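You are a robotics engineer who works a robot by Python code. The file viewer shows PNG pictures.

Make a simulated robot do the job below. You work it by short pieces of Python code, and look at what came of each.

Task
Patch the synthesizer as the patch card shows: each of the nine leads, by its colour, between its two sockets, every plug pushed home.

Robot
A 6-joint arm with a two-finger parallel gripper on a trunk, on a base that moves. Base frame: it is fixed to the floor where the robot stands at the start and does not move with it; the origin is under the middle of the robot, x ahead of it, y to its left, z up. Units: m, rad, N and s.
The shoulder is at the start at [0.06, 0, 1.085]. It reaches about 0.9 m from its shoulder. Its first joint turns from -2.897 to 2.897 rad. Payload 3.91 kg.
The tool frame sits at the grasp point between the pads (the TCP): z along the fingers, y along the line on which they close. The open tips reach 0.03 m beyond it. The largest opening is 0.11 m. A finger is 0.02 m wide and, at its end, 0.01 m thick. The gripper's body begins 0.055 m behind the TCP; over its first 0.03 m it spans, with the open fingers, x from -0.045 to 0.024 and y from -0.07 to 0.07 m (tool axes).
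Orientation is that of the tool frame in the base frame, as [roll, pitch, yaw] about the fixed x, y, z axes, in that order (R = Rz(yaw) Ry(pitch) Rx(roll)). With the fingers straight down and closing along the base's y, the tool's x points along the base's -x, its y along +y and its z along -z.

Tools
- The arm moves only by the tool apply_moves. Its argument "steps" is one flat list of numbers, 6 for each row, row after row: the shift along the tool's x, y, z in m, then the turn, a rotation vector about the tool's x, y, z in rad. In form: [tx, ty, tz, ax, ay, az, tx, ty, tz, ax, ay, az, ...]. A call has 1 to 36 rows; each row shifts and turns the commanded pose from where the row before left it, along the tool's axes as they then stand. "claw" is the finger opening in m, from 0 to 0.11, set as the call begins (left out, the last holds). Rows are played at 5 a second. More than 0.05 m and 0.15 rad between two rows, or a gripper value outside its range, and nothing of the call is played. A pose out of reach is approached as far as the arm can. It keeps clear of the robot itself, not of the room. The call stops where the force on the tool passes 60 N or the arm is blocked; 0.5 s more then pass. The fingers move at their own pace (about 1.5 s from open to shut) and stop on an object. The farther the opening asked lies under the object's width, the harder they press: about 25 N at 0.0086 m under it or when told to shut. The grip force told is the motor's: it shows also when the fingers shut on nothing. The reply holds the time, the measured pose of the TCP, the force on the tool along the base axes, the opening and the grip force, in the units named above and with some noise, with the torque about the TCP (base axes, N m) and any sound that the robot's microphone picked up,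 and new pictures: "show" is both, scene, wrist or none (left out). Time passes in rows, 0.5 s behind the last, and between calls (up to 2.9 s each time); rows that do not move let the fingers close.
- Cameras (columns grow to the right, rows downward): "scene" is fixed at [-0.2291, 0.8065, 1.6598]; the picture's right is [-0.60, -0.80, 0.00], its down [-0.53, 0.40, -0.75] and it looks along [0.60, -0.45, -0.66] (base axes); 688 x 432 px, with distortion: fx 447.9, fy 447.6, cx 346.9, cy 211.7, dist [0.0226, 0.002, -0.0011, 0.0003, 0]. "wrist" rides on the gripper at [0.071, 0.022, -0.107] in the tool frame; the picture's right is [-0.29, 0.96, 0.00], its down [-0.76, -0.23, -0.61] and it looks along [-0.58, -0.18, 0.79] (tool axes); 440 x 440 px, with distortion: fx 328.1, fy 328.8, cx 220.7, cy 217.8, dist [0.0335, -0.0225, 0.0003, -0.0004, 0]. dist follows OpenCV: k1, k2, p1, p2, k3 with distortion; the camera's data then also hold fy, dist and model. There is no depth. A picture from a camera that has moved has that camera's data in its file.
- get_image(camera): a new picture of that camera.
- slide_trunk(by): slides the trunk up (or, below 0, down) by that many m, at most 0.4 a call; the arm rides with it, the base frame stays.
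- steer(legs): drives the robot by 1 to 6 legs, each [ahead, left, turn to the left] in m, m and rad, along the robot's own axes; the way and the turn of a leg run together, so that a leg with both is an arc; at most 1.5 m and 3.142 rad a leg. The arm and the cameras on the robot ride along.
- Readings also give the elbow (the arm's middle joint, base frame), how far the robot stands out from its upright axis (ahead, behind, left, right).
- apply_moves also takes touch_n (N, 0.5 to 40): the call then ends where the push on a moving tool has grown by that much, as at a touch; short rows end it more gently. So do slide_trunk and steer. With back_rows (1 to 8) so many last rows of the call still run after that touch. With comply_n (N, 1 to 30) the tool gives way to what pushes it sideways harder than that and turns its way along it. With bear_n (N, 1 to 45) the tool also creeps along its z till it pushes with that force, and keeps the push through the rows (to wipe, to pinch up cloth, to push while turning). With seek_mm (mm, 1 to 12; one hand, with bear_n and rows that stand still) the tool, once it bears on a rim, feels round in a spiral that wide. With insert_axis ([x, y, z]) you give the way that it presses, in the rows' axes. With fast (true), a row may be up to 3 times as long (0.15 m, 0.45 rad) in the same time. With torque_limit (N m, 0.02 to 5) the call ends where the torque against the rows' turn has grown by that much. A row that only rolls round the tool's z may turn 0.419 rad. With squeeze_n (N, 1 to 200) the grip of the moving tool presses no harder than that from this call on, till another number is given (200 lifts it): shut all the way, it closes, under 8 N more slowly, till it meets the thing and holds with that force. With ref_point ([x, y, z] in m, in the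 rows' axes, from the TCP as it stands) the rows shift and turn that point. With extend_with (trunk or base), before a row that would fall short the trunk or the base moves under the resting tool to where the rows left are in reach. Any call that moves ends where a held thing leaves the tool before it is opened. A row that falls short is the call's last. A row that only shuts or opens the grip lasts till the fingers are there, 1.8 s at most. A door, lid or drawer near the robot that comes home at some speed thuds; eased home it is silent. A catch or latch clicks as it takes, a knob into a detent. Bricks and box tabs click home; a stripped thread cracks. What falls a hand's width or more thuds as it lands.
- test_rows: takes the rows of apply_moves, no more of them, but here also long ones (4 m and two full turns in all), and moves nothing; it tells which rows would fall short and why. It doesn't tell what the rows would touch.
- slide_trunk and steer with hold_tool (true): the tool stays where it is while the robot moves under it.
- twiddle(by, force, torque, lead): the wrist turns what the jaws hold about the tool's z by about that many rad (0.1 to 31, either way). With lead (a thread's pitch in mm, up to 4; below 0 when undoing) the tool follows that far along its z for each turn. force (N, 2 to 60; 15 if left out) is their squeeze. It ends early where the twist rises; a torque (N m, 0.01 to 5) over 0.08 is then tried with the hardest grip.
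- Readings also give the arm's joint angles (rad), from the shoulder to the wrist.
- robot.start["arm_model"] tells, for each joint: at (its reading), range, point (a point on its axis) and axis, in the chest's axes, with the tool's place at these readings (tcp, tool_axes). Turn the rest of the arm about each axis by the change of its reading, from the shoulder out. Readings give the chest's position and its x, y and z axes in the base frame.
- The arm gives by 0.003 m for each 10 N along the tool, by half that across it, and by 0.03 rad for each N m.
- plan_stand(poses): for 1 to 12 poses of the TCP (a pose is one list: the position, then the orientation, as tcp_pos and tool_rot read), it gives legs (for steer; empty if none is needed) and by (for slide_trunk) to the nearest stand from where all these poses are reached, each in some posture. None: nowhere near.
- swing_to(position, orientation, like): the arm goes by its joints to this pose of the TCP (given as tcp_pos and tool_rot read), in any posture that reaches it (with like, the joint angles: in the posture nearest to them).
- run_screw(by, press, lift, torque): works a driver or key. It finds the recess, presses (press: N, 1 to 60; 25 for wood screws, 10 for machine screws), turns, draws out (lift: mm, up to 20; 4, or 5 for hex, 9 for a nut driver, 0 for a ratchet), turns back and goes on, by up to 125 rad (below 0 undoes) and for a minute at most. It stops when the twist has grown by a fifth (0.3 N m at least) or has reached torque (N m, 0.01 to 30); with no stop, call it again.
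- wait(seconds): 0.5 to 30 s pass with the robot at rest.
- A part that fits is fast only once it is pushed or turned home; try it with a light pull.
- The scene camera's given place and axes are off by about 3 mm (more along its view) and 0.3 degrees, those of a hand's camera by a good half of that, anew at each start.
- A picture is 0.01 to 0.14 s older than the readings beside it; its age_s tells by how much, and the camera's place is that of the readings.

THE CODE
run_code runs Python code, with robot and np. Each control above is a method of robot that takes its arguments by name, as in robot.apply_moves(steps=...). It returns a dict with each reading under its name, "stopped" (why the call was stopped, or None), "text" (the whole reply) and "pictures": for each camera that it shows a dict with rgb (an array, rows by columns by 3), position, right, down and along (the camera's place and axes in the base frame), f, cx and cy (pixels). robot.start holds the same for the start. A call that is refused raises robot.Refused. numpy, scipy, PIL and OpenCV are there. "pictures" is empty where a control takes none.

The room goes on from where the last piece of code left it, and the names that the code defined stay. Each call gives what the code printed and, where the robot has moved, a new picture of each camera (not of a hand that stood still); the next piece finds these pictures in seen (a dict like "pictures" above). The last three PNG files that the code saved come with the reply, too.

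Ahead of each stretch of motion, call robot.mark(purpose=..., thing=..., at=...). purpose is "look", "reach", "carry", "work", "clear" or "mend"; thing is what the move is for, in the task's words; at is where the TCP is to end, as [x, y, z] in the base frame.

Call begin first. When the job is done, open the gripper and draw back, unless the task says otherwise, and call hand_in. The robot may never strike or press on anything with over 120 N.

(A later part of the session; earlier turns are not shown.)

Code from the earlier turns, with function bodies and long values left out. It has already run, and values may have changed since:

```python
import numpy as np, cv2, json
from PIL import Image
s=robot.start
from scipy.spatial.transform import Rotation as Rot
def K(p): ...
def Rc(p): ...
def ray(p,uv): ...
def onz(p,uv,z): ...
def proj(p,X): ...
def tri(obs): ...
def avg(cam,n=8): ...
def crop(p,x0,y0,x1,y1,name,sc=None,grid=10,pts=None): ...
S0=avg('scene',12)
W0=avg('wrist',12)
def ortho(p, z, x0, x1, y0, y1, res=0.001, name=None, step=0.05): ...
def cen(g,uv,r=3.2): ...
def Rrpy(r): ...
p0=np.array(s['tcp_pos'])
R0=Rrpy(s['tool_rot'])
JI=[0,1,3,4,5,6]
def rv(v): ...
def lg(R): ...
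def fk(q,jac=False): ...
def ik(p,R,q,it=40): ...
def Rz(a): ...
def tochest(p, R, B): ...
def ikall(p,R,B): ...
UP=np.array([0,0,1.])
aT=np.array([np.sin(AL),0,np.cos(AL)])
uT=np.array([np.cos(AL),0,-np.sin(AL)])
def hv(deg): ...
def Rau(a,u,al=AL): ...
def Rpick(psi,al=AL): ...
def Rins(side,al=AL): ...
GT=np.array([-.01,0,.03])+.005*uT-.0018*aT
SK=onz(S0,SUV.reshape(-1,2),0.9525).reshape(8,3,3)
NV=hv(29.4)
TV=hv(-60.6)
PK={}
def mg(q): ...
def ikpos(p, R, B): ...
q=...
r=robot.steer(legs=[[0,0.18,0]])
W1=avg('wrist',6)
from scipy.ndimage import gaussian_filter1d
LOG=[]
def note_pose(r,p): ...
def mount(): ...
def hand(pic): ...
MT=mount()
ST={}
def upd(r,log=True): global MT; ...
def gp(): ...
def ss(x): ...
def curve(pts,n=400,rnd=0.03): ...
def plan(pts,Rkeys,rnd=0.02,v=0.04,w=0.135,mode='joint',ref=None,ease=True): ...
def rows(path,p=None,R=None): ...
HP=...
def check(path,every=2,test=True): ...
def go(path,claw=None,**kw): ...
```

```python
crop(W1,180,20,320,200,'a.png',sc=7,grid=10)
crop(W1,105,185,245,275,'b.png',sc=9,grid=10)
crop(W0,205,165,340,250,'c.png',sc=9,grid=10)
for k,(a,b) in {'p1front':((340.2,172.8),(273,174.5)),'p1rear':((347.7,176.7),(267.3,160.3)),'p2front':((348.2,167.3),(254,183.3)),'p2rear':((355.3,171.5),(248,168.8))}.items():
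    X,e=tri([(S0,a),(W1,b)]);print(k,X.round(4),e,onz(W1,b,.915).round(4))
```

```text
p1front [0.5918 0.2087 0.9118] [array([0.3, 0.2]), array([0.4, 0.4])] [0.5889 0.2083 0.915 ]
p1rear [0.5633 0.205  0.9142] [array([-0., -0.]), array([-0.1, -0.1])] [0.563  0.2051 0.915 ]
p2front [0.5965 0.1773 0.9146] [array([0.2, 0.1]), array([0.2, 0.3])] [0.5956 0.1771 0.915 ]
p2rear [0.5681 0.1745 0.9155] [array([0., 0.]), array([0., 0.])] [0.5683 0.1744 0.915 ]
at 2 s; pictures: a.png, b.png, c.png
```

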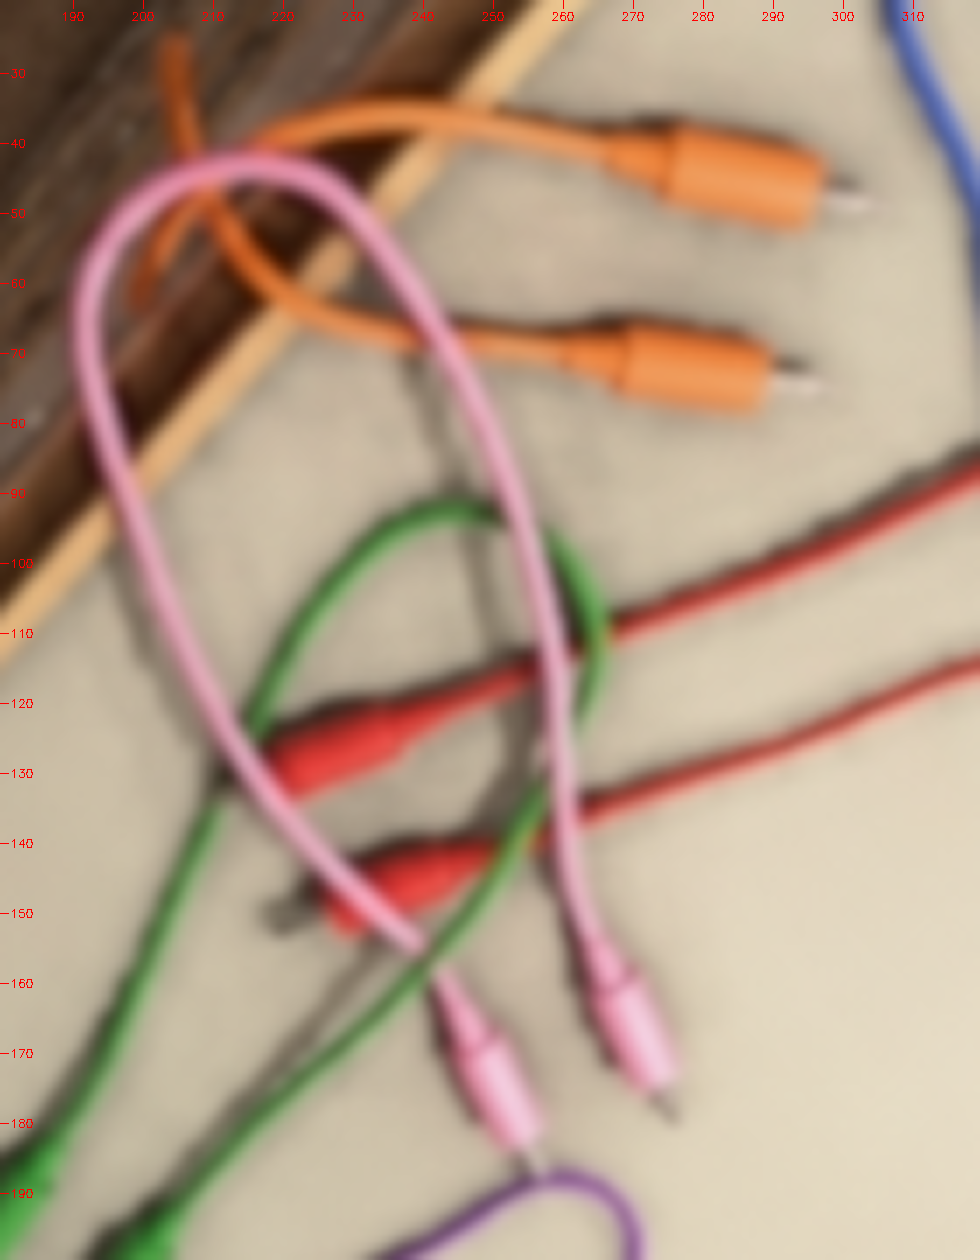

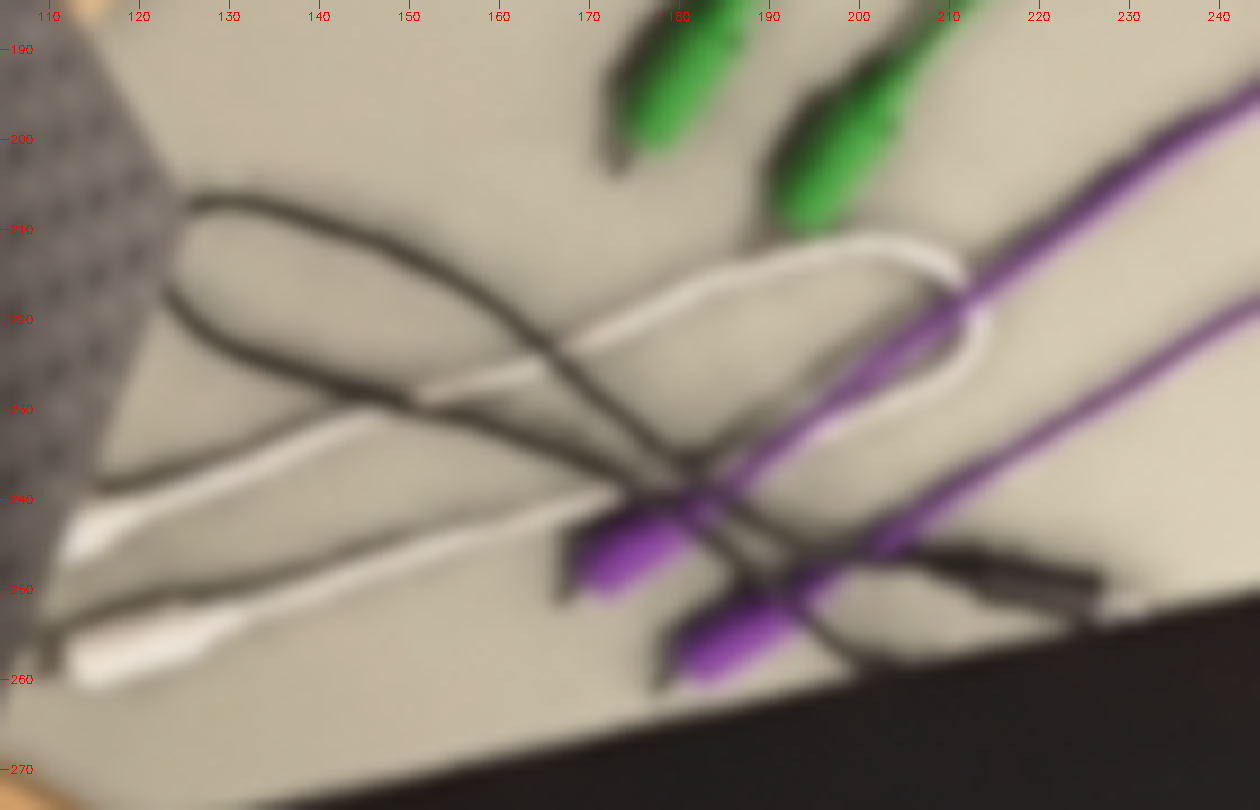

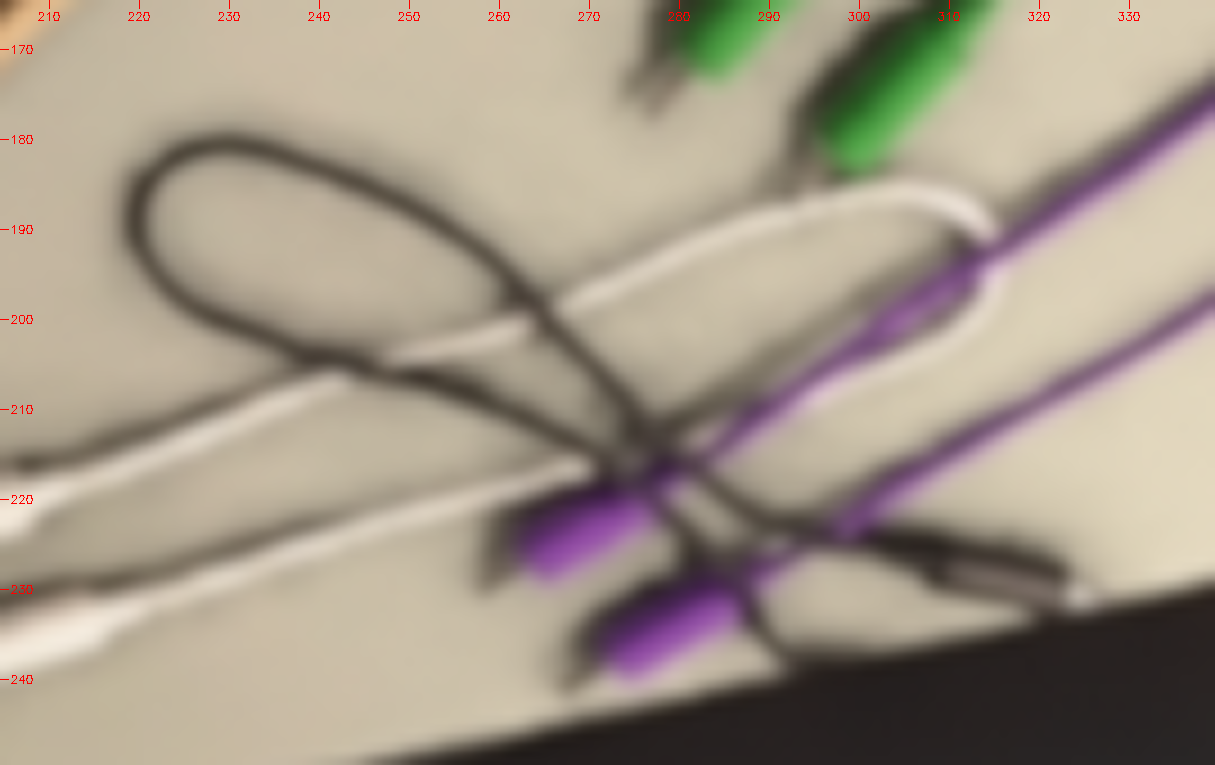

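```python
G=np.array([.5717,.2061,.915])
for psi in(7.4,10,12,14):
  for cz in(1.085,1.0):
    R=Rpick(psi);B=ST['B'][:3]+(cz,)
    print(psi,cz,ikpos(G-R@GT,R,B).round(2),ikpos(G-R@GT-.05*R[:,2],R,B).round(2),ikpos(G-R@GT+.1*UP,R,B).round(2))
R=Rpick(13)
pre=G-.045*R[:,2]+.01*UP
path=plan([[.50,.2,1.10],pre],[(0,1.8,R)])
check(path)
```

```text
7.4 1.085 [-0.03  0.74  2.    2.98  0.56  0.08] [-0.01  0.6   2.13  2.96  0.56  0.09] [-0.03  0.45  1.98  2.8   0.26  0.27]
7.4 1.0 [-0.03  0.49  1.99  2.86  0.3   0.21] [-0.01  0.33  2.1   2.75  0.26  0.31] [-0.03  0.25  1.89  1.11  0.09  1.97]
10 1.085 [-0.    0.74  1.99  2.87  0.56  0.13] [0.02 0.6  2.13 2.83 0.56 0.15] [-0.    0.45  1.98  2.59  0.27  0.43]
10 1.0 [-0.    0.49  1.98  2.67  0.32  0.35] [0.02 0.33 2.09 2.52 0.28 0.49] [-0.    0.25  1.89  1.25  0.15  1.79]
12 1.085 [0.02 0.74 1.99 2.79 0.57 0.17] [0.05 0.61 2.12 2.74 0.57 0.19] [0.02 0.45 1.97 2.45 0.29 0.54]
12 1.0 [0.02 0.49 1.98 2.54 0.33 0.44] [0.05 0.33 2.09 2.37 0.31 0.6 ] [0.02 0.26 1.88 1.3  0.19 1.72]
14 1.085 [0.04 0.75 1.98 2.71 0.57 0.21] [0.07 0.61 2.11 2.65 0.57 0.24] [0.04 0.45 1.97 2.32 0.32 0.63]
14 1.0 [0.04 0.49 1.98 2.42 0.35 0.53] [0.07 0.34 2.08 2.24 0.33 0.69] [0.04 0.26 1.88 1.32 0.24 1.67]
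0 [0.412 0.185 1.211] pin [-0.57  0.05 -0.82] [0.   0.1  1.41 0.06 1.63 0.01] [1.205, 1.287, 1.326, 1.353]
2 [0.433 0.189 1.184] pin [-0.57  0.28 -0.77] [ 0.14  0.18  1.44  0.3   1.57 -0.09] [1.173, 1.24, 1.296, 1.308]
4 [0.449 0.191 1.165] pin [-0.54  0.5  -0.67] [ 0.26  0.25  1.48  0.52  1.54 -0.14] [1.148, 1.196, 1.268, 1.262]
6 [0.462 0.194 1.148] pin [-0.48  0.7  -0.53] [ 0.34  0.31  1.54  0.72  1.5  -0.15] [1.127, 1.155, 1.241, 1.216]
8 [0.474 0.196 1.132] pin [-0.37  0.86 -0.36] [ 0.4   0.37  1.62  0.91  1.46 -0.13] [1.11, 1.118, 1.217, 1.171]
10 [0.485 0.197 1.118] pin [-0.22  0.96 -0.18] [ 0.43  0.41  1.71  1.09  1.4  -0.09] [1.095, 1.087, 1.196, 1.132]
12 [0.494 0.199 1.103] pin [-0.04  1.   -0.02] [ 0.45  0.44  1.8   1.26  1.32 -0.05] [1.081, 1.061, 1.179, 1.099]
14 [0.501 0.199 1.088] pin [0.17 0.98 0.1 ] [0.44 0.45 1.91 1.44 1.23 0.  ] [1.067, 1.041, 1.165, 1.073]
16 [0.506 0.2   1.072] pin [0.37 0.91 0.18] [0.42 0.45 2.01 1.63 1.12 0.06] [1.053, 1.026, 1.153, 1.054]
18 [0.511 0.199 1.055] pin [0.57 0.79 0.22] [0.36 0.44 2.09 1.84 1.   0.13] [1.039, 1.017, 1.143, 1.043]
20 [0.515 0.199 1.036] pin [0.74 0.64 0.2 ] [0.28 0.44 2.14 2.05 0.85 0.2 ] [1.024, 1.011, 1.133, 1.037]
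22 [0.52  0.199 1.016] pin [0.88 0.46 0.14] [0.18 0.44 2.16 2.28 0.68 0.28] [1.007, 1.007, 1.122, 1.035]
24 [0.526 0.198 0.99 ] pin [0.96 0.28 0.03] [0.08 0.46 2.14 2.52 0.5  0.33] [0.984, 1.0, 1.105, 1.032]
26 [0.536 0.198 0.951] pin [0.97 0.22 0.  ] [0.06 0.59 2.11 2.68 0.54 0.24] [0.946, 0.966, 1.068, 0.999]
every row is in reach
at 2 s; pictures: scene, wrist
```

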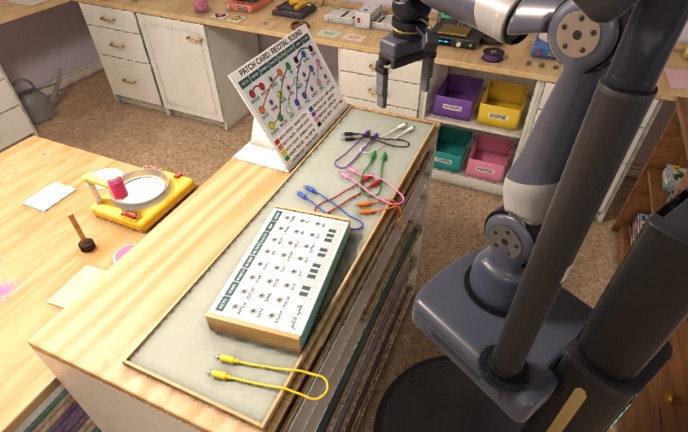

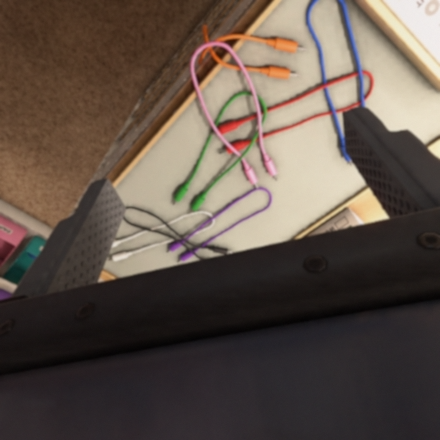

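```python
R=Rpick(12)
pre=G-.03*R[:,2]+.012*UP
path=plan([[.50,.2,1.09],pre],[(0,1.8,R)])
robot.mark(purpose='reach',thing='pink lead, first plug',at=list(G-R@GT))
r=go(path,claw=0.026)
print(r['text'])
W2=avg('wrist',4);S2=avg('scene',4)
crop(W2,130,40,330,270,'a.png',sc=5,grid=10,pts=proj(W2,[[.5633,.205,.915],[.5895,.2084,.915],gp()]))
crop(S2,300,100,480,260,'b.png',sc=6,grid=10)
```

```text
t 8.1 stopped None err mm [-0.7 -0.7 -1.3] rot [-0.001 -0.002  0.005] F [0.3, 0.0, -0.1] w 0.026 0.0 q [0.044 0.628 2.073 2.728 0.545 0.206] chest 1.0852 []
time_s: 8.1
tcp_pos: [0.5309, 0.196, 0.9625]
tool_rot: [3.136, -0.961, 0.219]
contact_force: [0.3, 0.0, -0.1]
moment: [0.0, 0.01, 0.05]
width: 0.026
finger_force: 0.0
joint angles: [0.044, 0.628, 0.0, 2.073, 2.728, 0.545, 0.206]
elbow: [0.2483, 0.1682, 1.3989]
joints allow a turn about the tool's z of: [2.793, -3.142]
trunk travel left (down, up): [-0.525, 0.065]
robot x, y, heading: [-0.0016, 0.1773, -0.01]
stands out: [0.564, 0.296, 0.296, 0.296]
chest position: [0.001, 0.1737, 1.0852]
chest axes: [[1.0, -0.0016, -0.0006], [0.0016, 1.0, -0.0004], [0.0006, 0.0004, 1.0]]
at 8 s; pictures: scene, wrist, a.png, b.png
```

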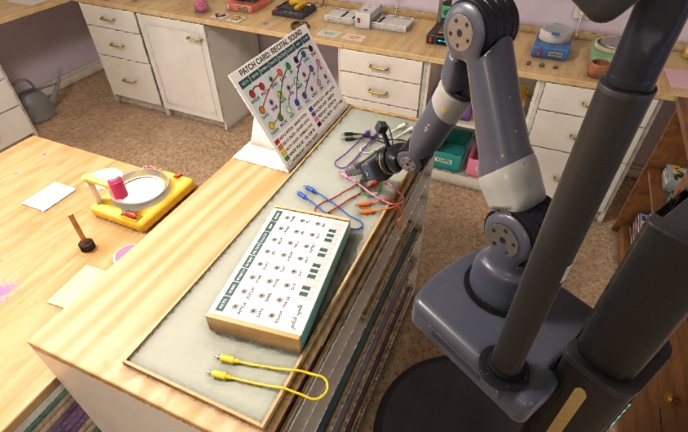

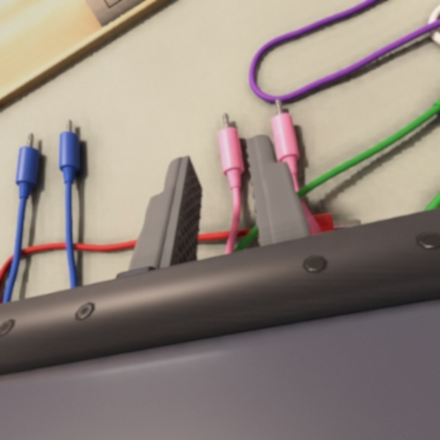

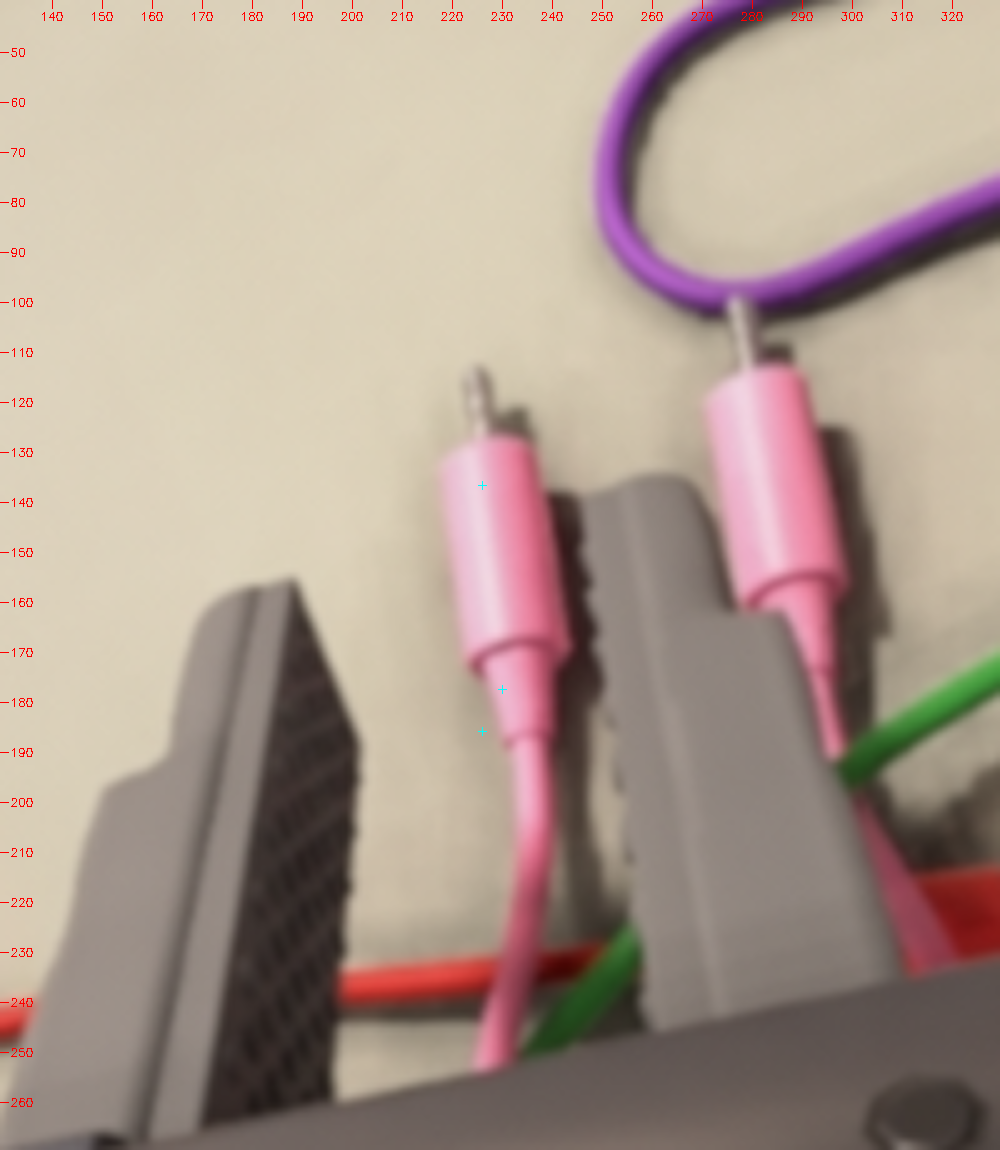

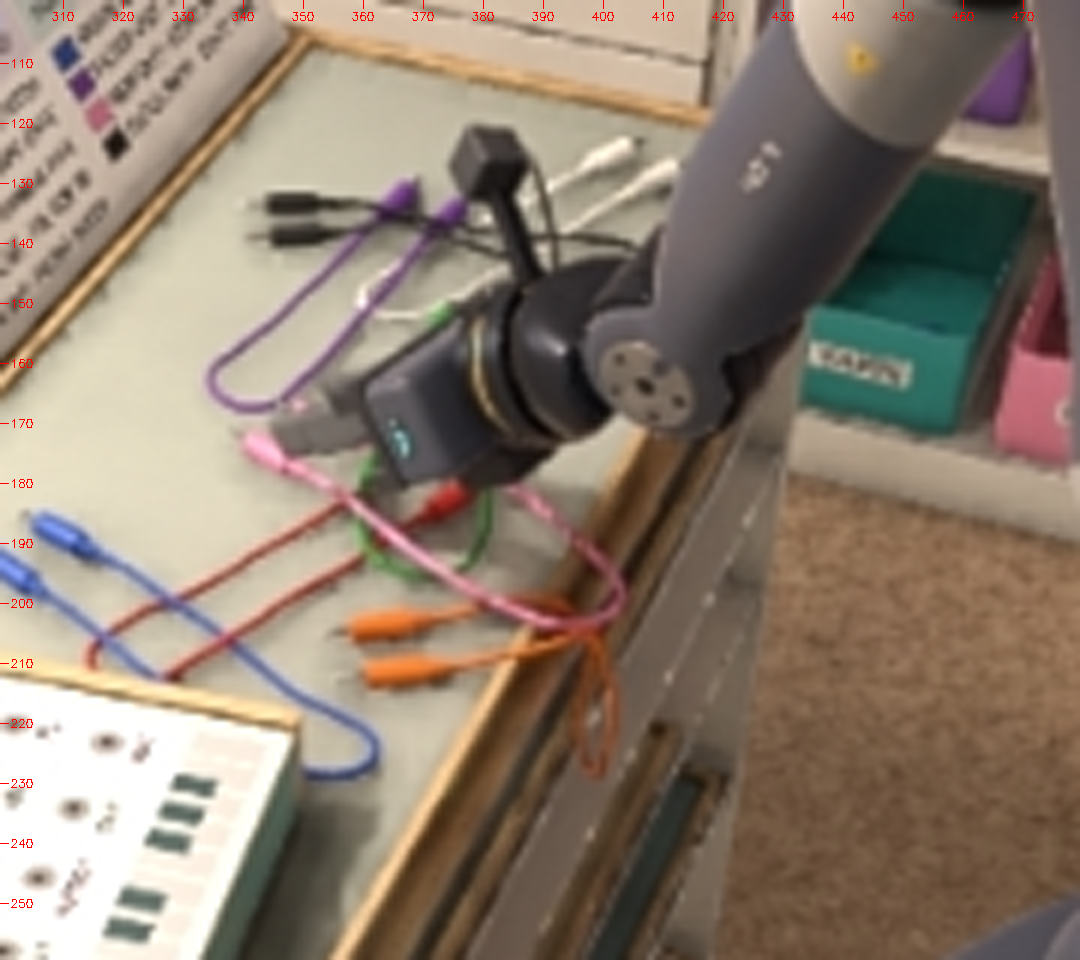

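```python
from scipy.optimize import minimize, least_squares
from scipy.ndimage import map_coordinates
def T2W(X): return np.array(X)@ST['R'].T+ST['p']
print(proj(W2,T2W([[.01,.013,.03],[-.01,.013,.03],[.01,-.013,.03],[-.01,-.013,.03]])))
PG=dict(r=.006,L=.026,pr=.00175,pl=.013,b0=.0043,b1=.0028,bl=.012)
def sil(pic,F,a,g=None,parts=('body','front','pin','tip','rear','boot')):
    """silhouette samples (3D pairs: point, point moved outward); F centre of the front face, a pin direction"""
    g=g or PG;o=np.array(pic['position']);out=[]
    v=F-o; vp=v-(v@a)*a; D=np.linalg.norm(vp); e2=-vp/D; e1=np.cross(a,e2)   # e2 toward the camera
    def side(s0,s1,r0,r1,n):
        for t in np.linspace(0,1,n):
            rr=r0+(r1-r0)*t; c=rr/D; sn=np.sqrt(1-c*c)
            for sg in(-1,1):
                nn=sg*sn*e1+c*e2; P=F+a*(s0+(s1-s0)*t)+rr*nn; out.append((P,P+nn*3e-4))
    def arc(s0,rr,sg,n,lim=1.25):
        for th in np.linspace(-lim,lim,n):
            nn=np.sin(th)*e1+sg*np.cos(th)*e2;P=F+a*s0+rr*nn;out.append((P,P+nn*3e-4))
    fw=1 if v@a>0 else -1
    if 'body' in parts: side(-g['L']+.002,-.002,g['r'],g['r'],12)
    if 'bodyf' in parts: side(-.006,-.001,g['r'],g['r'],5)
    if 'front' in parts: arc(0,g['r'],fw,12)
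    if 'rear' in parts: arc(-g['L'],g['r'],1,10)
    if 'pin' in parts: side(.007,g['pl']-.002,g['pr'],g['pr'],4)
    if 'boot' in parts: side(-g['L']-.003,-g['L']-g['bl']+.001,g['b0']-(g['b0']-g['b1'])*.25,g['b1'],5)
    if 'tip' in parts:
        w=v/np.linalg.norm(v); d=a-(a@w)*w; d/=np.linalg.norm(d)
        for th in(-.6,0,.6):
            nn=np.cos(th)*d+np.sin(th)*e1;P=F+a*(g['pl']-g['pr'])+g['pr']*nn;out.append((P,P+nn*3e-4))
    return np.array(out)
def lab(pic):
    if 'lab' not in pic: pic['lab']=cv2.cvtColor(pic['rgb'].astype(np.float32)/255,cv2.COLOR_RGB2Lab)
    return pic['lab']
def escore(pic,S,d=1.0,wl=.5):
    A=proj(pic,S[:,0]);Bq=proj(pic,S[:,1]);n=Bq-A;n/=np.linalg.norm(n,axis=1)[:,None]+1e-9
    L=lab(pic);f=lambda U:np.array([map_coordinates(L[...,c],[U[:,1],U[:,0]],order=1,mode='nearest') for c in range(3)]).T
    D=(f(A+d*n)-f(A-d*n))*[wl,1,1]
    return np.sqrt(np.linalg.norm(D,axis=1)+.5).mean()
def azel(az,el): return np.array([np.cos(az)*np.cos(el),np.sin(az)*np.cos(el),np.sin(el)])
def showfit(pic,F,a,name,half=50,g=None,extra=None):
    S=sil(pic,F,a,g);U=proj(pic,S[:,0]);c=proj(pic,F-a*.008).astype(int)
    h,w=pic['rgb'].shape[:2];x0=int(np.clip(c[0]-half,0,w-2*half));y0=int(np.clip(c[1]-half,0,h-2*half));sc=int(900/(2*half))
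    im=cv2.resize(pic['rgb'][y0:y0+2*half,x0:x0+2*half],None,fx=sc,fy=sc,interpolation=cv2.INTER_CUBIC)
    for u,v in U: cv2.circle(im,(int((u-x0+.5)*sc),int((v-y0+.5)*sc)),2,(0,255,255),-1)
    if extra is not None:
        for u,v in proj(pic,extra).reshape(-1,2): cv2.drawMarker(im,(int((u-x0+.5)*sc),int((v-y0+.5)*sc)),(255,0,0),cv2.MARKER_CROSS,12,1)
    for x in range((x0//10+1)*10,x0+2*half,10): cv2.putText(im,str(x),(int((x-x0+.5)*sc)-12,14),0,.4,(255,0,0),1)
    for y in range((y0//10+1)*10,y0+2*half,10): cv2.putText(im,str(y),(2,int((y-y0+.5)*sc)+4),0,.4,(255,0,0),1)
    Image.fromarray(im).save(name)
# triangulate pin tips and boot ends between the two wrist views
for k,(a,b) in {'tip1':((276,179.8),(225,113.5)),'bootend1':((263.3,153),(235,188)),'tip2':((257,188.5),(277.5,99.5)),'rear1':((267.3,160.3),(233.3,175))}.items():
    X,e=tri([(W1,a),(W2,b)]);print(k,X.round(4),e)
def f(x):
    g=dict(PG,r=x[3]*1e-3,L=x[4]*1e-3,pl=x[5]*1e-3)
    return -escore(W2,sil(W2,np.array([x[0]*1e-3,x[1]*1e-3,.915]),hv(x[2]),g))
F0=onz(W2,(226.8,134),.915);print(F0)
o=minimize(f,[F0[0]*1e3,F0[1]*1e3,8,6.3,26,13],method='Nelder-Mead',options=dict(initial_simplex=np.array([F0[0]*1e3,F0[1]*1e3,8,6.3,26,13])+np.r_[np.zeros((1,6)),np.diag([1,.5,2,.4,1,1])],xatol=.02,fatol=1e-4));x=o.x;print(x,o.fun)
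showfit(W2,np.array([x[0]*1e-3,x[1]*1e-3,.915]),hv(x[2]),'a.png',g=dict(PG,r=x[3]*1e-3,L=x[4]*1e-3,pl=x[5]*1e-3),extra=T2W([[.01,.013,.03],[-.01,.013,.03],[.01,-.013,.03],[-.01,-.013,.03]]))
```

```text
[[243.22533758 142.29272481]
 [253.58334575 179.51718062]
 [188.49801603 157.65757749]
 [202.5172541  192.72376261]]
tip1 [0.604  0.2104 0.9125] [array([0.1, 1.7]), array([-0.4,  4.4])]
bootend1 [0.5587 0.203  0.9032] [array([1.2, 1.5]), array([2.2, 4.2])]
tip2 [0.6062 0.1787 0.9185] [array([-0.3,  1.3]), array([-1.4,  3.5])]
rear1 [0.5687 0.2051 0.9052] [array([0.1, 0.2]), array([0.2, 0.5])]
[0.59120653 0.20795211 0.915     ]
[591.97575587 207.57145779   9.65599861   6.14645629  25.77400681
  13.46941894] -3.599829495560474
at 8 s; pictures: a.png
```

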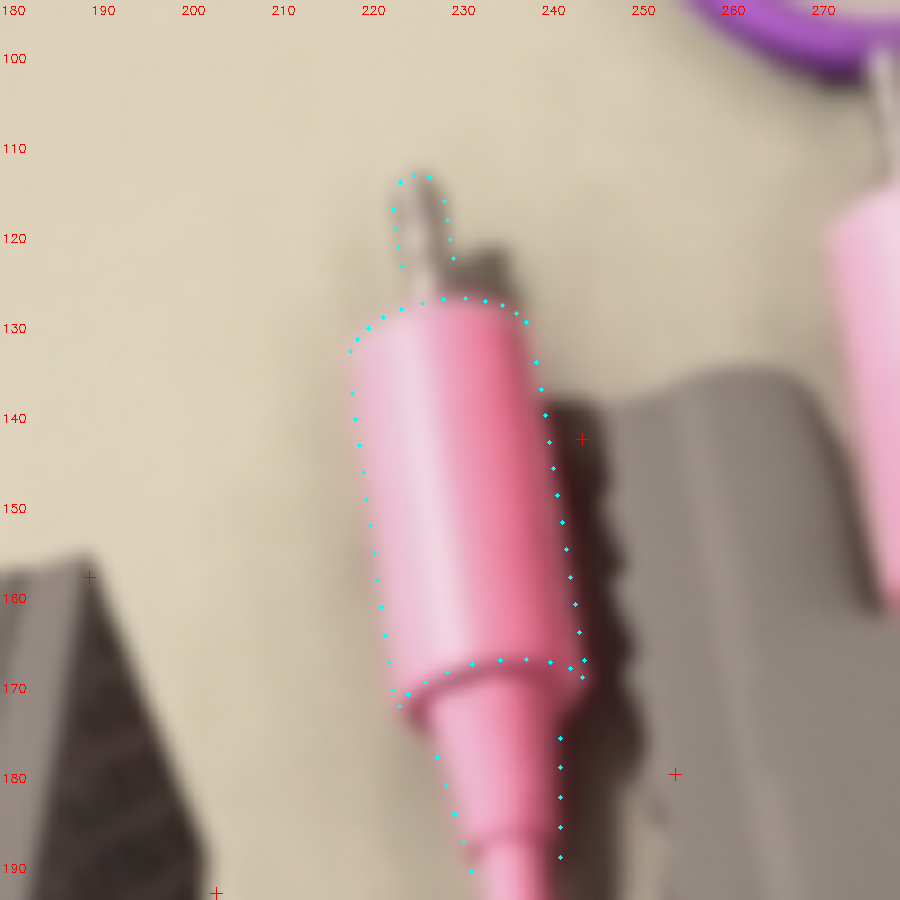

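```python
print([ (R.T@(c-p)).round(4) for p,R,c,C in LOG],MT[0])
PG.update(r=.006,L=.026,pl=.0138,b0=.0045,b1=.0028,bl=.010)
F=np.array([.592,.2076,.915]);G=F-.018*hv(9.7)
R=Rpick(11)
path=plan([G+.006*UP-.002*hv(11),G+.001*UP,G-.004*UP],[(0,1,R,'slerp')],v=.006,rnd=.002,ease=False)
check(path,every=3,test=False)
r=go(path,touch_n=2.5);print(r['text']);print(gp())
W3=avg('wrist',3)
crop(W3,150,90,310,260,'a.png',sc=6,grid=10,pts=proj(W3,T2W([[.01,.013,.03],[-.01,.013,.03],[.01,-.013,.03],[-.01,-.013,.03],GT+.018*aT])))
```

```text
[array([ 0.0731,  0.0214, -0.1066]), array([ 0.0716,  0.0219, -0.1066]), array([ 0.0729,  0.0207, -0.1079])] [ 0.07251944  0.02134572 -0.10703115]
0 [0.551 0.201 0.939] pin [0.98 0.21 0.  ] [0.04 0.64 2.06 2.74 0.55 0.2 ] [0.934, 0.954, 1.056, 0.987]
3 [0.563 0.203 0.929] pin [0.98 0.2  0.  ] [0.02 0.69 2.02 2.79 0.55 0.17] [0.924, 0.944, 1.046, 0.977]
6 [0.574 0.204 0.916] pin [0.98 0.19 0.  ] [0.01 0.74 1.99 2.82 0.56 0.15] [0.911, 0.932, 1.034, 0.965]
7 [0.574 0.205 0.911] pin [0.98 0.19 0.  ] [0.01 0.76 1.98 2.83 0.57 0.15] [0.906, 0.926, 1.028, 0.959]
t 10.8 stopped stopped in row 8: the force on the tool changed by as much as was asked; the commanded pose now lies on the row's line, as far along as the tool got err mm [-2.4  2.7  1.2] rot [ 0.009  0.003 -0.003] F [0.3, 0.4, -0.3] w 0.026 0.1 q [0.009 0.747 1.988 2.826 0.565 0.162] chest 1.0844 []
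time_s: 10.8
tcp_pos: [0.5573, 0.2038, 0.9336]
tool_rot: [-3.126, -0.959, 0.176]
contact_force: [0.3, 0.4, -0.3]
moment: [-0.06, 0.01, 0.01]
width: 0.026
finger_force: 0.1
joint angles: [0.009, 0.747, 0.0, 1.988, 2.826, 0.565, 0.162]
elbow: [0.2864, 0.1711, 1.3725]
joints allow a turn about the tool's z of: [2.793, -3.142]
trunk travel left (down, up): [-0.525, 0.065]
robot x, y, heading: [-0.0016, 0.1773, -0.01]
stands out: [0.59, 0.296, 0.296, 0.296]
chest position: [0.0015, 0.1756, 1.0844]
chest axes: [[1.0, -0.0016, -0.0007], [0.0016, 1.0, -0.0005], [0.0007, 0.0005, 1.0]]
stopped in row 8: the force on the tool changed by as much as was asked; the commanded pose now lies on the row's line, as far along as the tool got
[0.57178378 0.20738529 0.9121498 ]
at 11 s; pictures: scene, wrist, a.png
```

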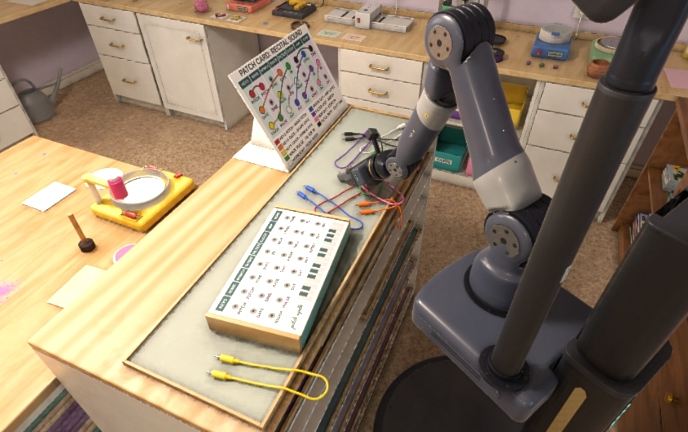

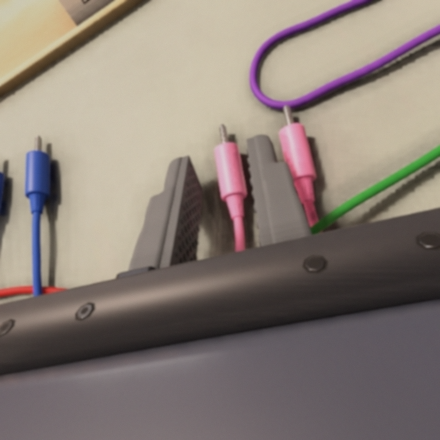

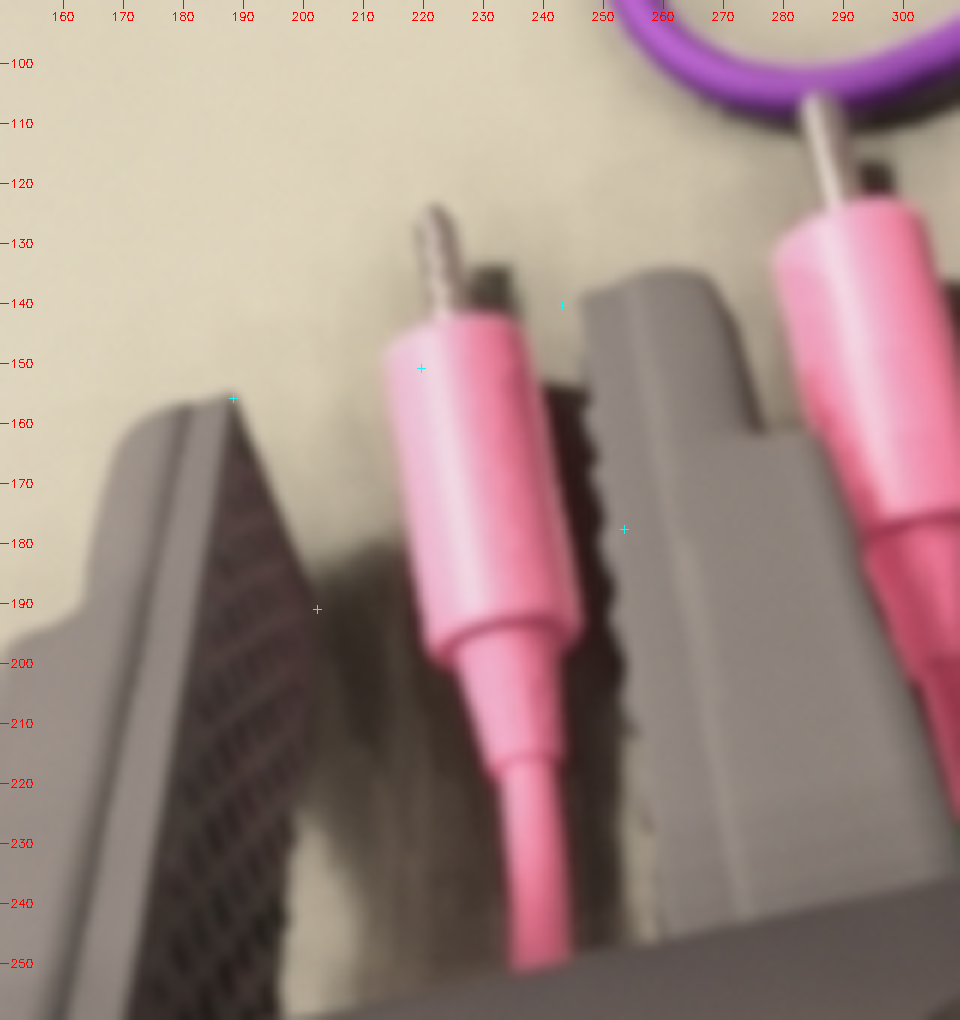

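```python
def nm(f,x0,st,**k):
    x0=np.array(x0,float)
    return minimize(f,x0,method='Nelder-Mead',options=dict(initial_simplex=x0+np.r_[np.zeros((1,len(x0))),np.diag(st)],xatol=.02,fatol=1e-4,maxfev=900))
def fitflat(pic,F0,psi0,z,parts=('body','front','pin','tip','rear','boot'),rng=2.0):
    best=None
    f=lambda x,d=1.0:-escore(pic,sil(pic,np.array([x[0]*1e-3,x[1]*1e-3,z]),hv(x[2]),None,parts),d)
    c=[]
    for dx in np.arange(-rng,rng+.1,1.):
        for dy in np.arange(-rng,rng+.1,1.):
            for dp in(-8,-4,0,4,8):
                x=[F0[0]*1e3+dx,F0[1]*1e3+dy,psi0+dp];c.append((f(x,1.8),x))
    c.sort(key=lambda t:t[0])
    o=min([nm(f,x,[.6,.6,2]) for _,x in c[:3]],key=lambda o:o.fun)
    return np.array([o.x[0]*1e-3,o.x[1]*1e-3,z]),o.x[2],-o.fun
for z in(.911,.913,.915,.917):
    a=fitflat(W2,onz(W2,(226.8,133),z),9,z);b=fitflat(W3,onz(W3,(224,150),z),9,z);print(z,a,b,((a[0]-b[0])*1e3).round(2))
def f(x):
    g=dict(PG,r=x[3]*1e-3,L=x[4]*1e-3,pl=x[5]*1e-3,b0=x[6]*1e-3,b1=x[7]*1e-3)
    return -escore(W3,sil(W3,np.array([x[0]*1e-3,x[1]*1e-3,.913]),hv(x[2]),g))
F0=onz(W3,(224,150),.913)
x=nm(f,[F0[0]*1e3,F0[1]*1e3,9,6,26,14,4.3,2.6],[1,.5,2,.3,1,1,.4,.4]).x;print(x)
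showfit(W3,np.array([x[0]*1e-3,x[1]*1e-3,.913]),hv(x[2]),'a.png',half=60,g=dict(PG,r=x[3]*1e-3,L=x[4]*1e-3,pl=x[5]*1e-3,b0=x[6]*1e-3,b1=x[7]*1e-3))
print('tip corners z',T2W([[-.01,.013,.03],[-.01,-.013,.03]])[:,2])
print([ (R.T@(c-p)).round(4) for p,R,c,C in LOG],[ lg(R.T@C@MT[1].T).round(4) for p,R,c,C in LOG])
```

```text
0.911 (array([0.5944398 , 0.20847461, 0.911     ]), np.float64(9.519969704131121), np.float64(3.5510788681038927)) (array([0.59106793, 0.2080635 , 0.911     ]), np.float64(9.424626245556695), np.float64(3.6344748610377016)) [3.37 0.41 0.  ]
0.913 (array([0.59324303, 0.20803161, 0.913     ]), np.float64(9.508487236754686), np.float64(3.5744224146792662)) (array([0.59013768, 0.20762921, 0.913     ]), np.float64(9.439837241351253), np.float64(3.627755894389693)) [3.11 0.4  0.  ]
0.915 (array([0.59219675, 0.20764937, 0.915     ]), np.float64(9.673429406079508), np.float64(3.5794054084752083)) (array([0.58849843, 0.20700414, 0.915     ]), np.float64(9.466357383815367), np.float64(3.59693281689915)) [3.7  0.65 0.  ]
0.917 (array([0.59117681, 0.20719455, 0.917     ]), np.float64(9.760799991438102), np.float64(3.55579181668404)) (array([0.58747882, 0.20655549, 0.917     ]), np.float64(9.459309173391823), np.float64(3.589731016265047)) [3.7  0.64 0.  ]
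[589.76740588 207.55172447   9.35581944   6.12878995  26.93436201
  13.81549411   3.8125118    2.67555351]
tip corners z [0.90702312 0.90727116]
[array([ 0.0731,  0.0214, -0.1066]), array([ 0.0716,  0.0219, -0.1066]), array([ 0.0729,  0.0207, -0.1079]), array([ 0.0699,  0.0207, -0.1084])] [array([-0.0007, -0.0004, -0.0021]), array([-0.0014,  0.0006,  0.0006]), array([0.0013, 0.0005, 0.0013]), array([ 0.0008, -0.0007,  0.0001])]
at 11 s; pictures: a.png
```

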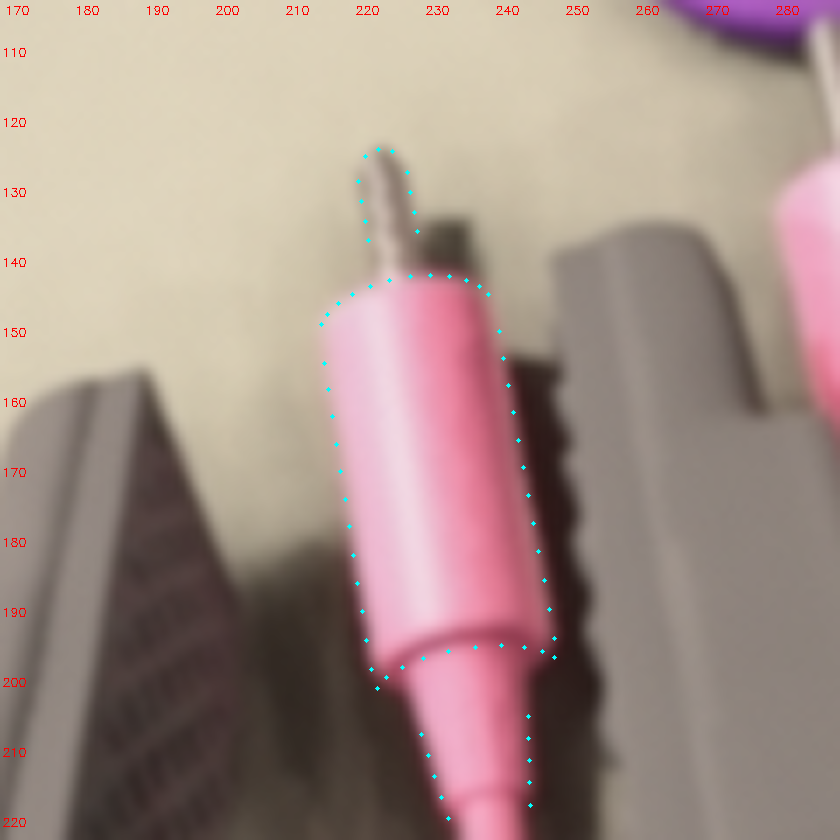

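```python
crop(W2,40,100,110,200,'a.png',sc=8,grid=10);crop(W3,10,120,80,220,'b.png',sc=8,grid=10)
print(W3['position'])
r=robot.apply_moves(steps=[0]*6,claw=0.0);upd(r);print(r['text'])
W4=avg('wrist',3);print(W4['position'],lg(Rc(W4)@Rc(W3).T))
crop(W4,160,100,300,260,'c.png',sc=6,grid=10)
```

```text
[0.5136 0.1733 1.0529]
time_s: 11.3
tcp_pos: [0.5561, 0.2043, 0.9333]
tool_rot: [-3.126, -0.959, 0.176]
contact_force: [0.1, -0.2, 0.5]
mean force: [0.07, -0.35, 0.7]
moment: [0.02, -0.05, -0.01]
width: 0.0111
finger_force: 25.0
joint angles: [0.007, 0.749, 0.0, 1.984, 2.827, 0.564, 0.161]
elbow: [0.2829, 0.1745, 1.3728]
joints allow a turn about the tool's z of: [2.793, -3.142]
trunk travel left (down, up): [-0.525, 0.065]
robot x, y, heading: [-0.0016, 0.1773, -0.01]
stands out: [0.589, 0.296, 0.296, 0.296]
chest position: [0.0014, 0.1756, 1.0845]
chest axes: [[1.0, -0.0016, -0.0007], [0.0016, 1.0, -0.0004], [0.0007, 0.0004, 1.0]]
[0.5145 0.1731 1.0538] [-0.00098988  0.00067479 -0.00123729]
at 12 s; pictures: scene, wrist, a.png, b.png, c.png
```

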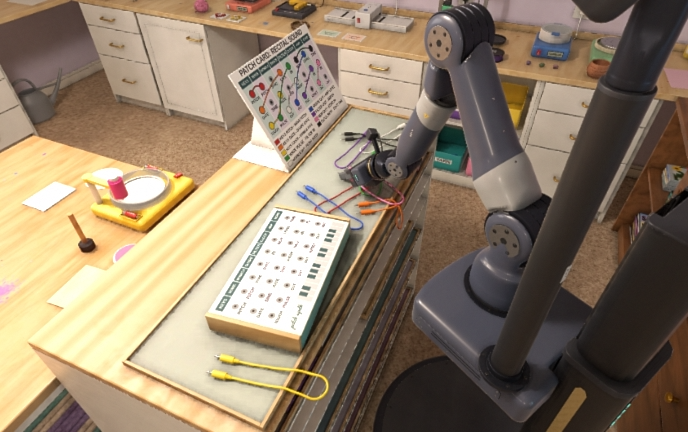

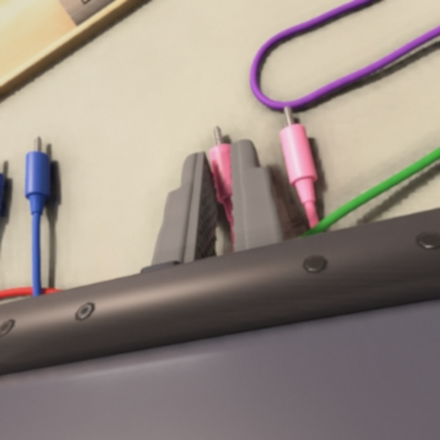

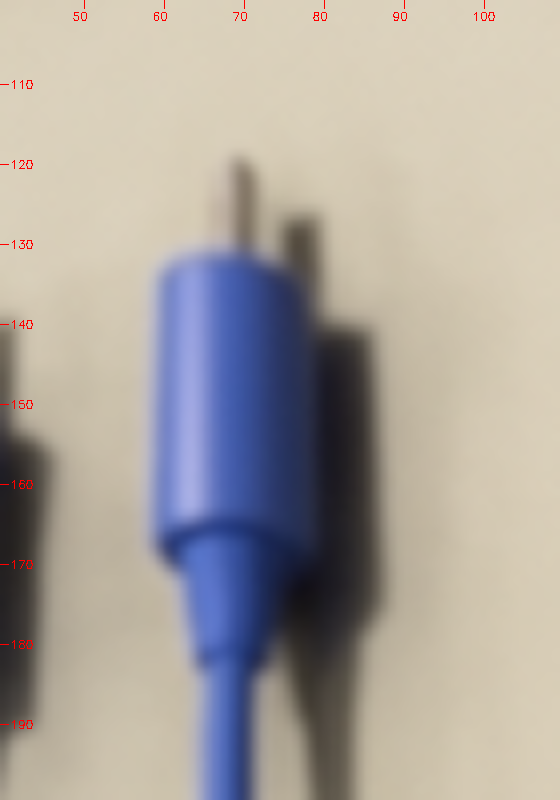

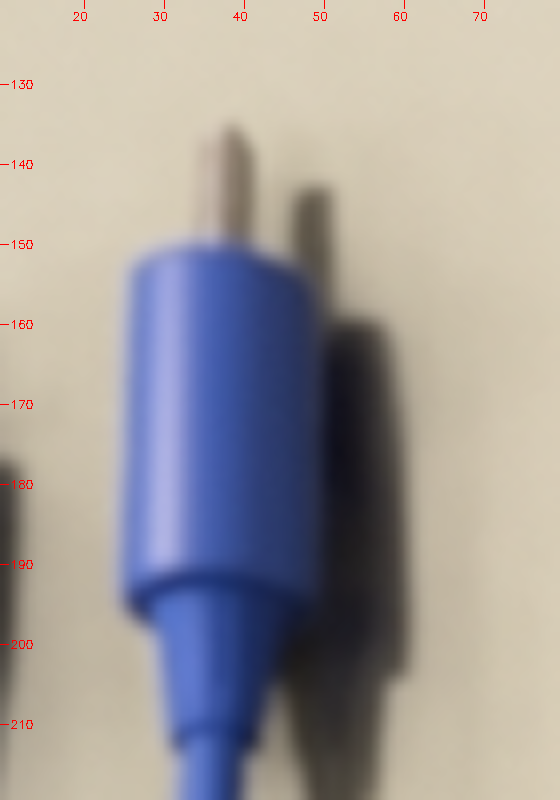

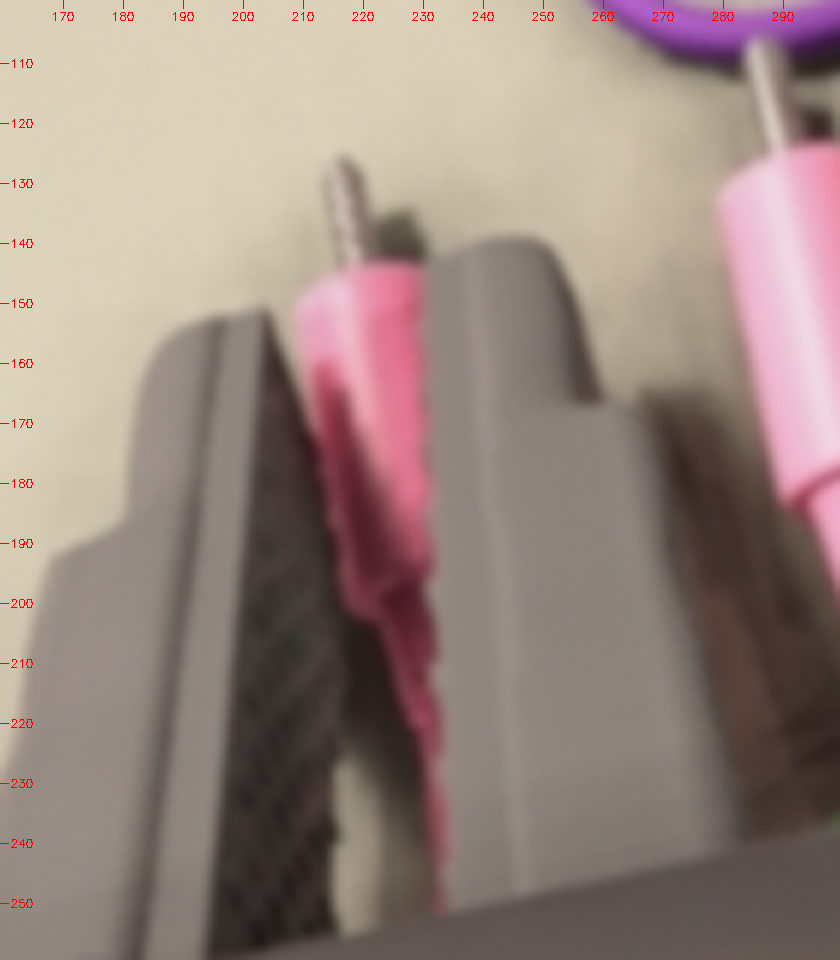

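```python
# camera mount: given value blended with the mean of the readings
def mount():
    Rm=Rot.from_matrix([R.T@C for p,R,c,C in LOG]).mean().as_matrix()
    n=len(LOG);tm=(np.sum([(C@Rm.T).T@(c-p) for p,R,c,C in LOG],0)+6*np.array([.071,.022,-.107]))/(n+6); return tm,Rm
MT=mount();print(MT[0])
def toolpic(pic):
    q=dict(pic);q['position']=MT[0].copy();q['right'],q['down'],q['along']=MT[1].T;return q
CT=np.array([-.01,0,.03])
def fithand(pic,uoff=.006,s0=.020,el=0.,name='a.png',free_el=False):
    tp=toolpic(pic)
    def un(x):
        e=el+(np.radians(x[3]) if len(x)>3 else 0)
        a=aT*np.cos(e)+uT*np.sin(e)+np.array([0,np.radians(x[2]),0]);a/=np.linalg.norm(a)
        return CT+uoff*uT+a*x[0]*1e-3+np.array([0,x[1]*1e-3,0]),a
    def f(x,d=1.0):
        F,a=un(x);S=sil(tp,F,a,None,('bodyf','front','pin','tip','rear'))
        U=proj(tp,S[:,0]);keep=(U[:,0]<229)&((U[:,1]<162)|(U[:,0]>219))
        return -escore(tp,S[keep],d)+.01*x[2]**2
    c=sorted([(f([s_,y,0],1.6),[s_,y,0]) for s_ in np.arange(s0*1e3-8,s0*1e3+8.1,1) for y in(-1,0,1)],key=lambda t:t[0])
    o=min([nm(f,x,[.6,.4,1.5]) for _,x in c[:3]],key=lambda o:o.fun)
    F,a=un(o.x)
    if name: showfit(tp,F,a,name,half=50)
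    print('in hand: s,y,yaw',o.x.round(2),'score',round(-o.fun,2),'tip px',proj(tp,F+a*PG['pl']).round(1))
    return F,a
PG.update(L=.0262,b0=.004,b1=.0027)
FH,AH=fithand(W4)
Ri=Rins(126.7)
path=plan([[.56,.21,.97],[.51,.22,1.10],[.50,.24,1.24]],[(.3,3,Ri)],rnd=.03)
check(path)
```

```text
[ 0.07140203  0.02168047 -0.10719074]
in hand: s,y,yaw [15.07  1.29  0.1 ] score 3.14 tip px [216.3 126.5]
0 [0.568 0.208 0.931] pin [0.98 0.19 0.  ] [0.01 0.69 2.01 2.8  0.53 0.19] [0.926, 0.946, 1.048, 0.979]
2 [0.56  0.21  0.965] pin [0.91 0.4  0.11] [0.13 0.64 2.04 2.4  0.7  0.3 ] [0.959, 0.967, 1.075, 0.995]
4 [0.551 0.212 0.991] pin [0.77 0.6  0.19] [0.24 0.62 2.01 2.04 0.86 0.37] [0.984, 0.981, 1.094, 1.004]
6 [0.543 0.213 1.013] pin [0.59 0.78 0.23] [0.33 0.62 1.92 1.72 1.02 0.43] [1.004, 0.994, 1.112, 1.017]
8 [0.535 0.215 1.034] pin [0.37 0.91 0.2 ] [0.37 0.62 1.8  1.44 1.16 0.48] [1.023, 1.011, 1.132, 1.036]
10 [0.528 0.217 1.054] pin [0.13 0.98 0.12] [0.36 0.61 1.66 1.21 1.29 0.53] [1.041, 1.034, 1.156, 1.065]
12 [0.521 0.218 1.074] pin [-0.08  1.   -0.02] [0.32 0.58 1.53 0.99 1.4  0.58] [1.06, 1.064, 1.184, 1.103]
14 [0.515 0.22  1.095] pin [-0.26  0.94 -0.2 ] [0.26 0.54 1.41 0.79 1.47 0.62] [1.081, 1.101, 1.213, 1.15]
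16 [0.511 0.223 1.116] pin [-0.37  0.84 -0.41] [0.16 0.49 1.33 0.57 1.51 0.68] [1.103, 1.144, 1.241, 1.201]
18 [0.508 0.225 1.138] pin [-0.4   0.68 -0.61] [0.05 0.42 1.28 0.34 1.5  0.76] [1.128, 1.189, 1.264, 1.253]
20 [0.506 0.229 1.161] pin [-0.36  0.5  -0.79] [-0.08  0.35  1.27  0.1   1.48  0.89] [1.154, 1.232, 1.279, 1.299]
22 [0.504 0.232 1.186] pin [-0.26  0.31 -0.92] [-0.22  0.3   1.28 -0.16  1.45  1.06] [1.178, 1.257, 1.279, 1.316]
24 [0.502 0.236 1.215] pin [-0.11  0.12 -0.99] [-0.37  0.26  1.29 -0.43  1.45  1.26] [1.204, 1.274, 1.275, 1.321]
26 [0.5  0.24 1.24] pin [-0.  0. -1.] [-0.46  0.25  1.29 -0.6   1.49  1.4 ] [1.227, 1.288, 1.276, 1.327]
every row is in reach
at 12 s; pictures: scene, wrist, a.png
```

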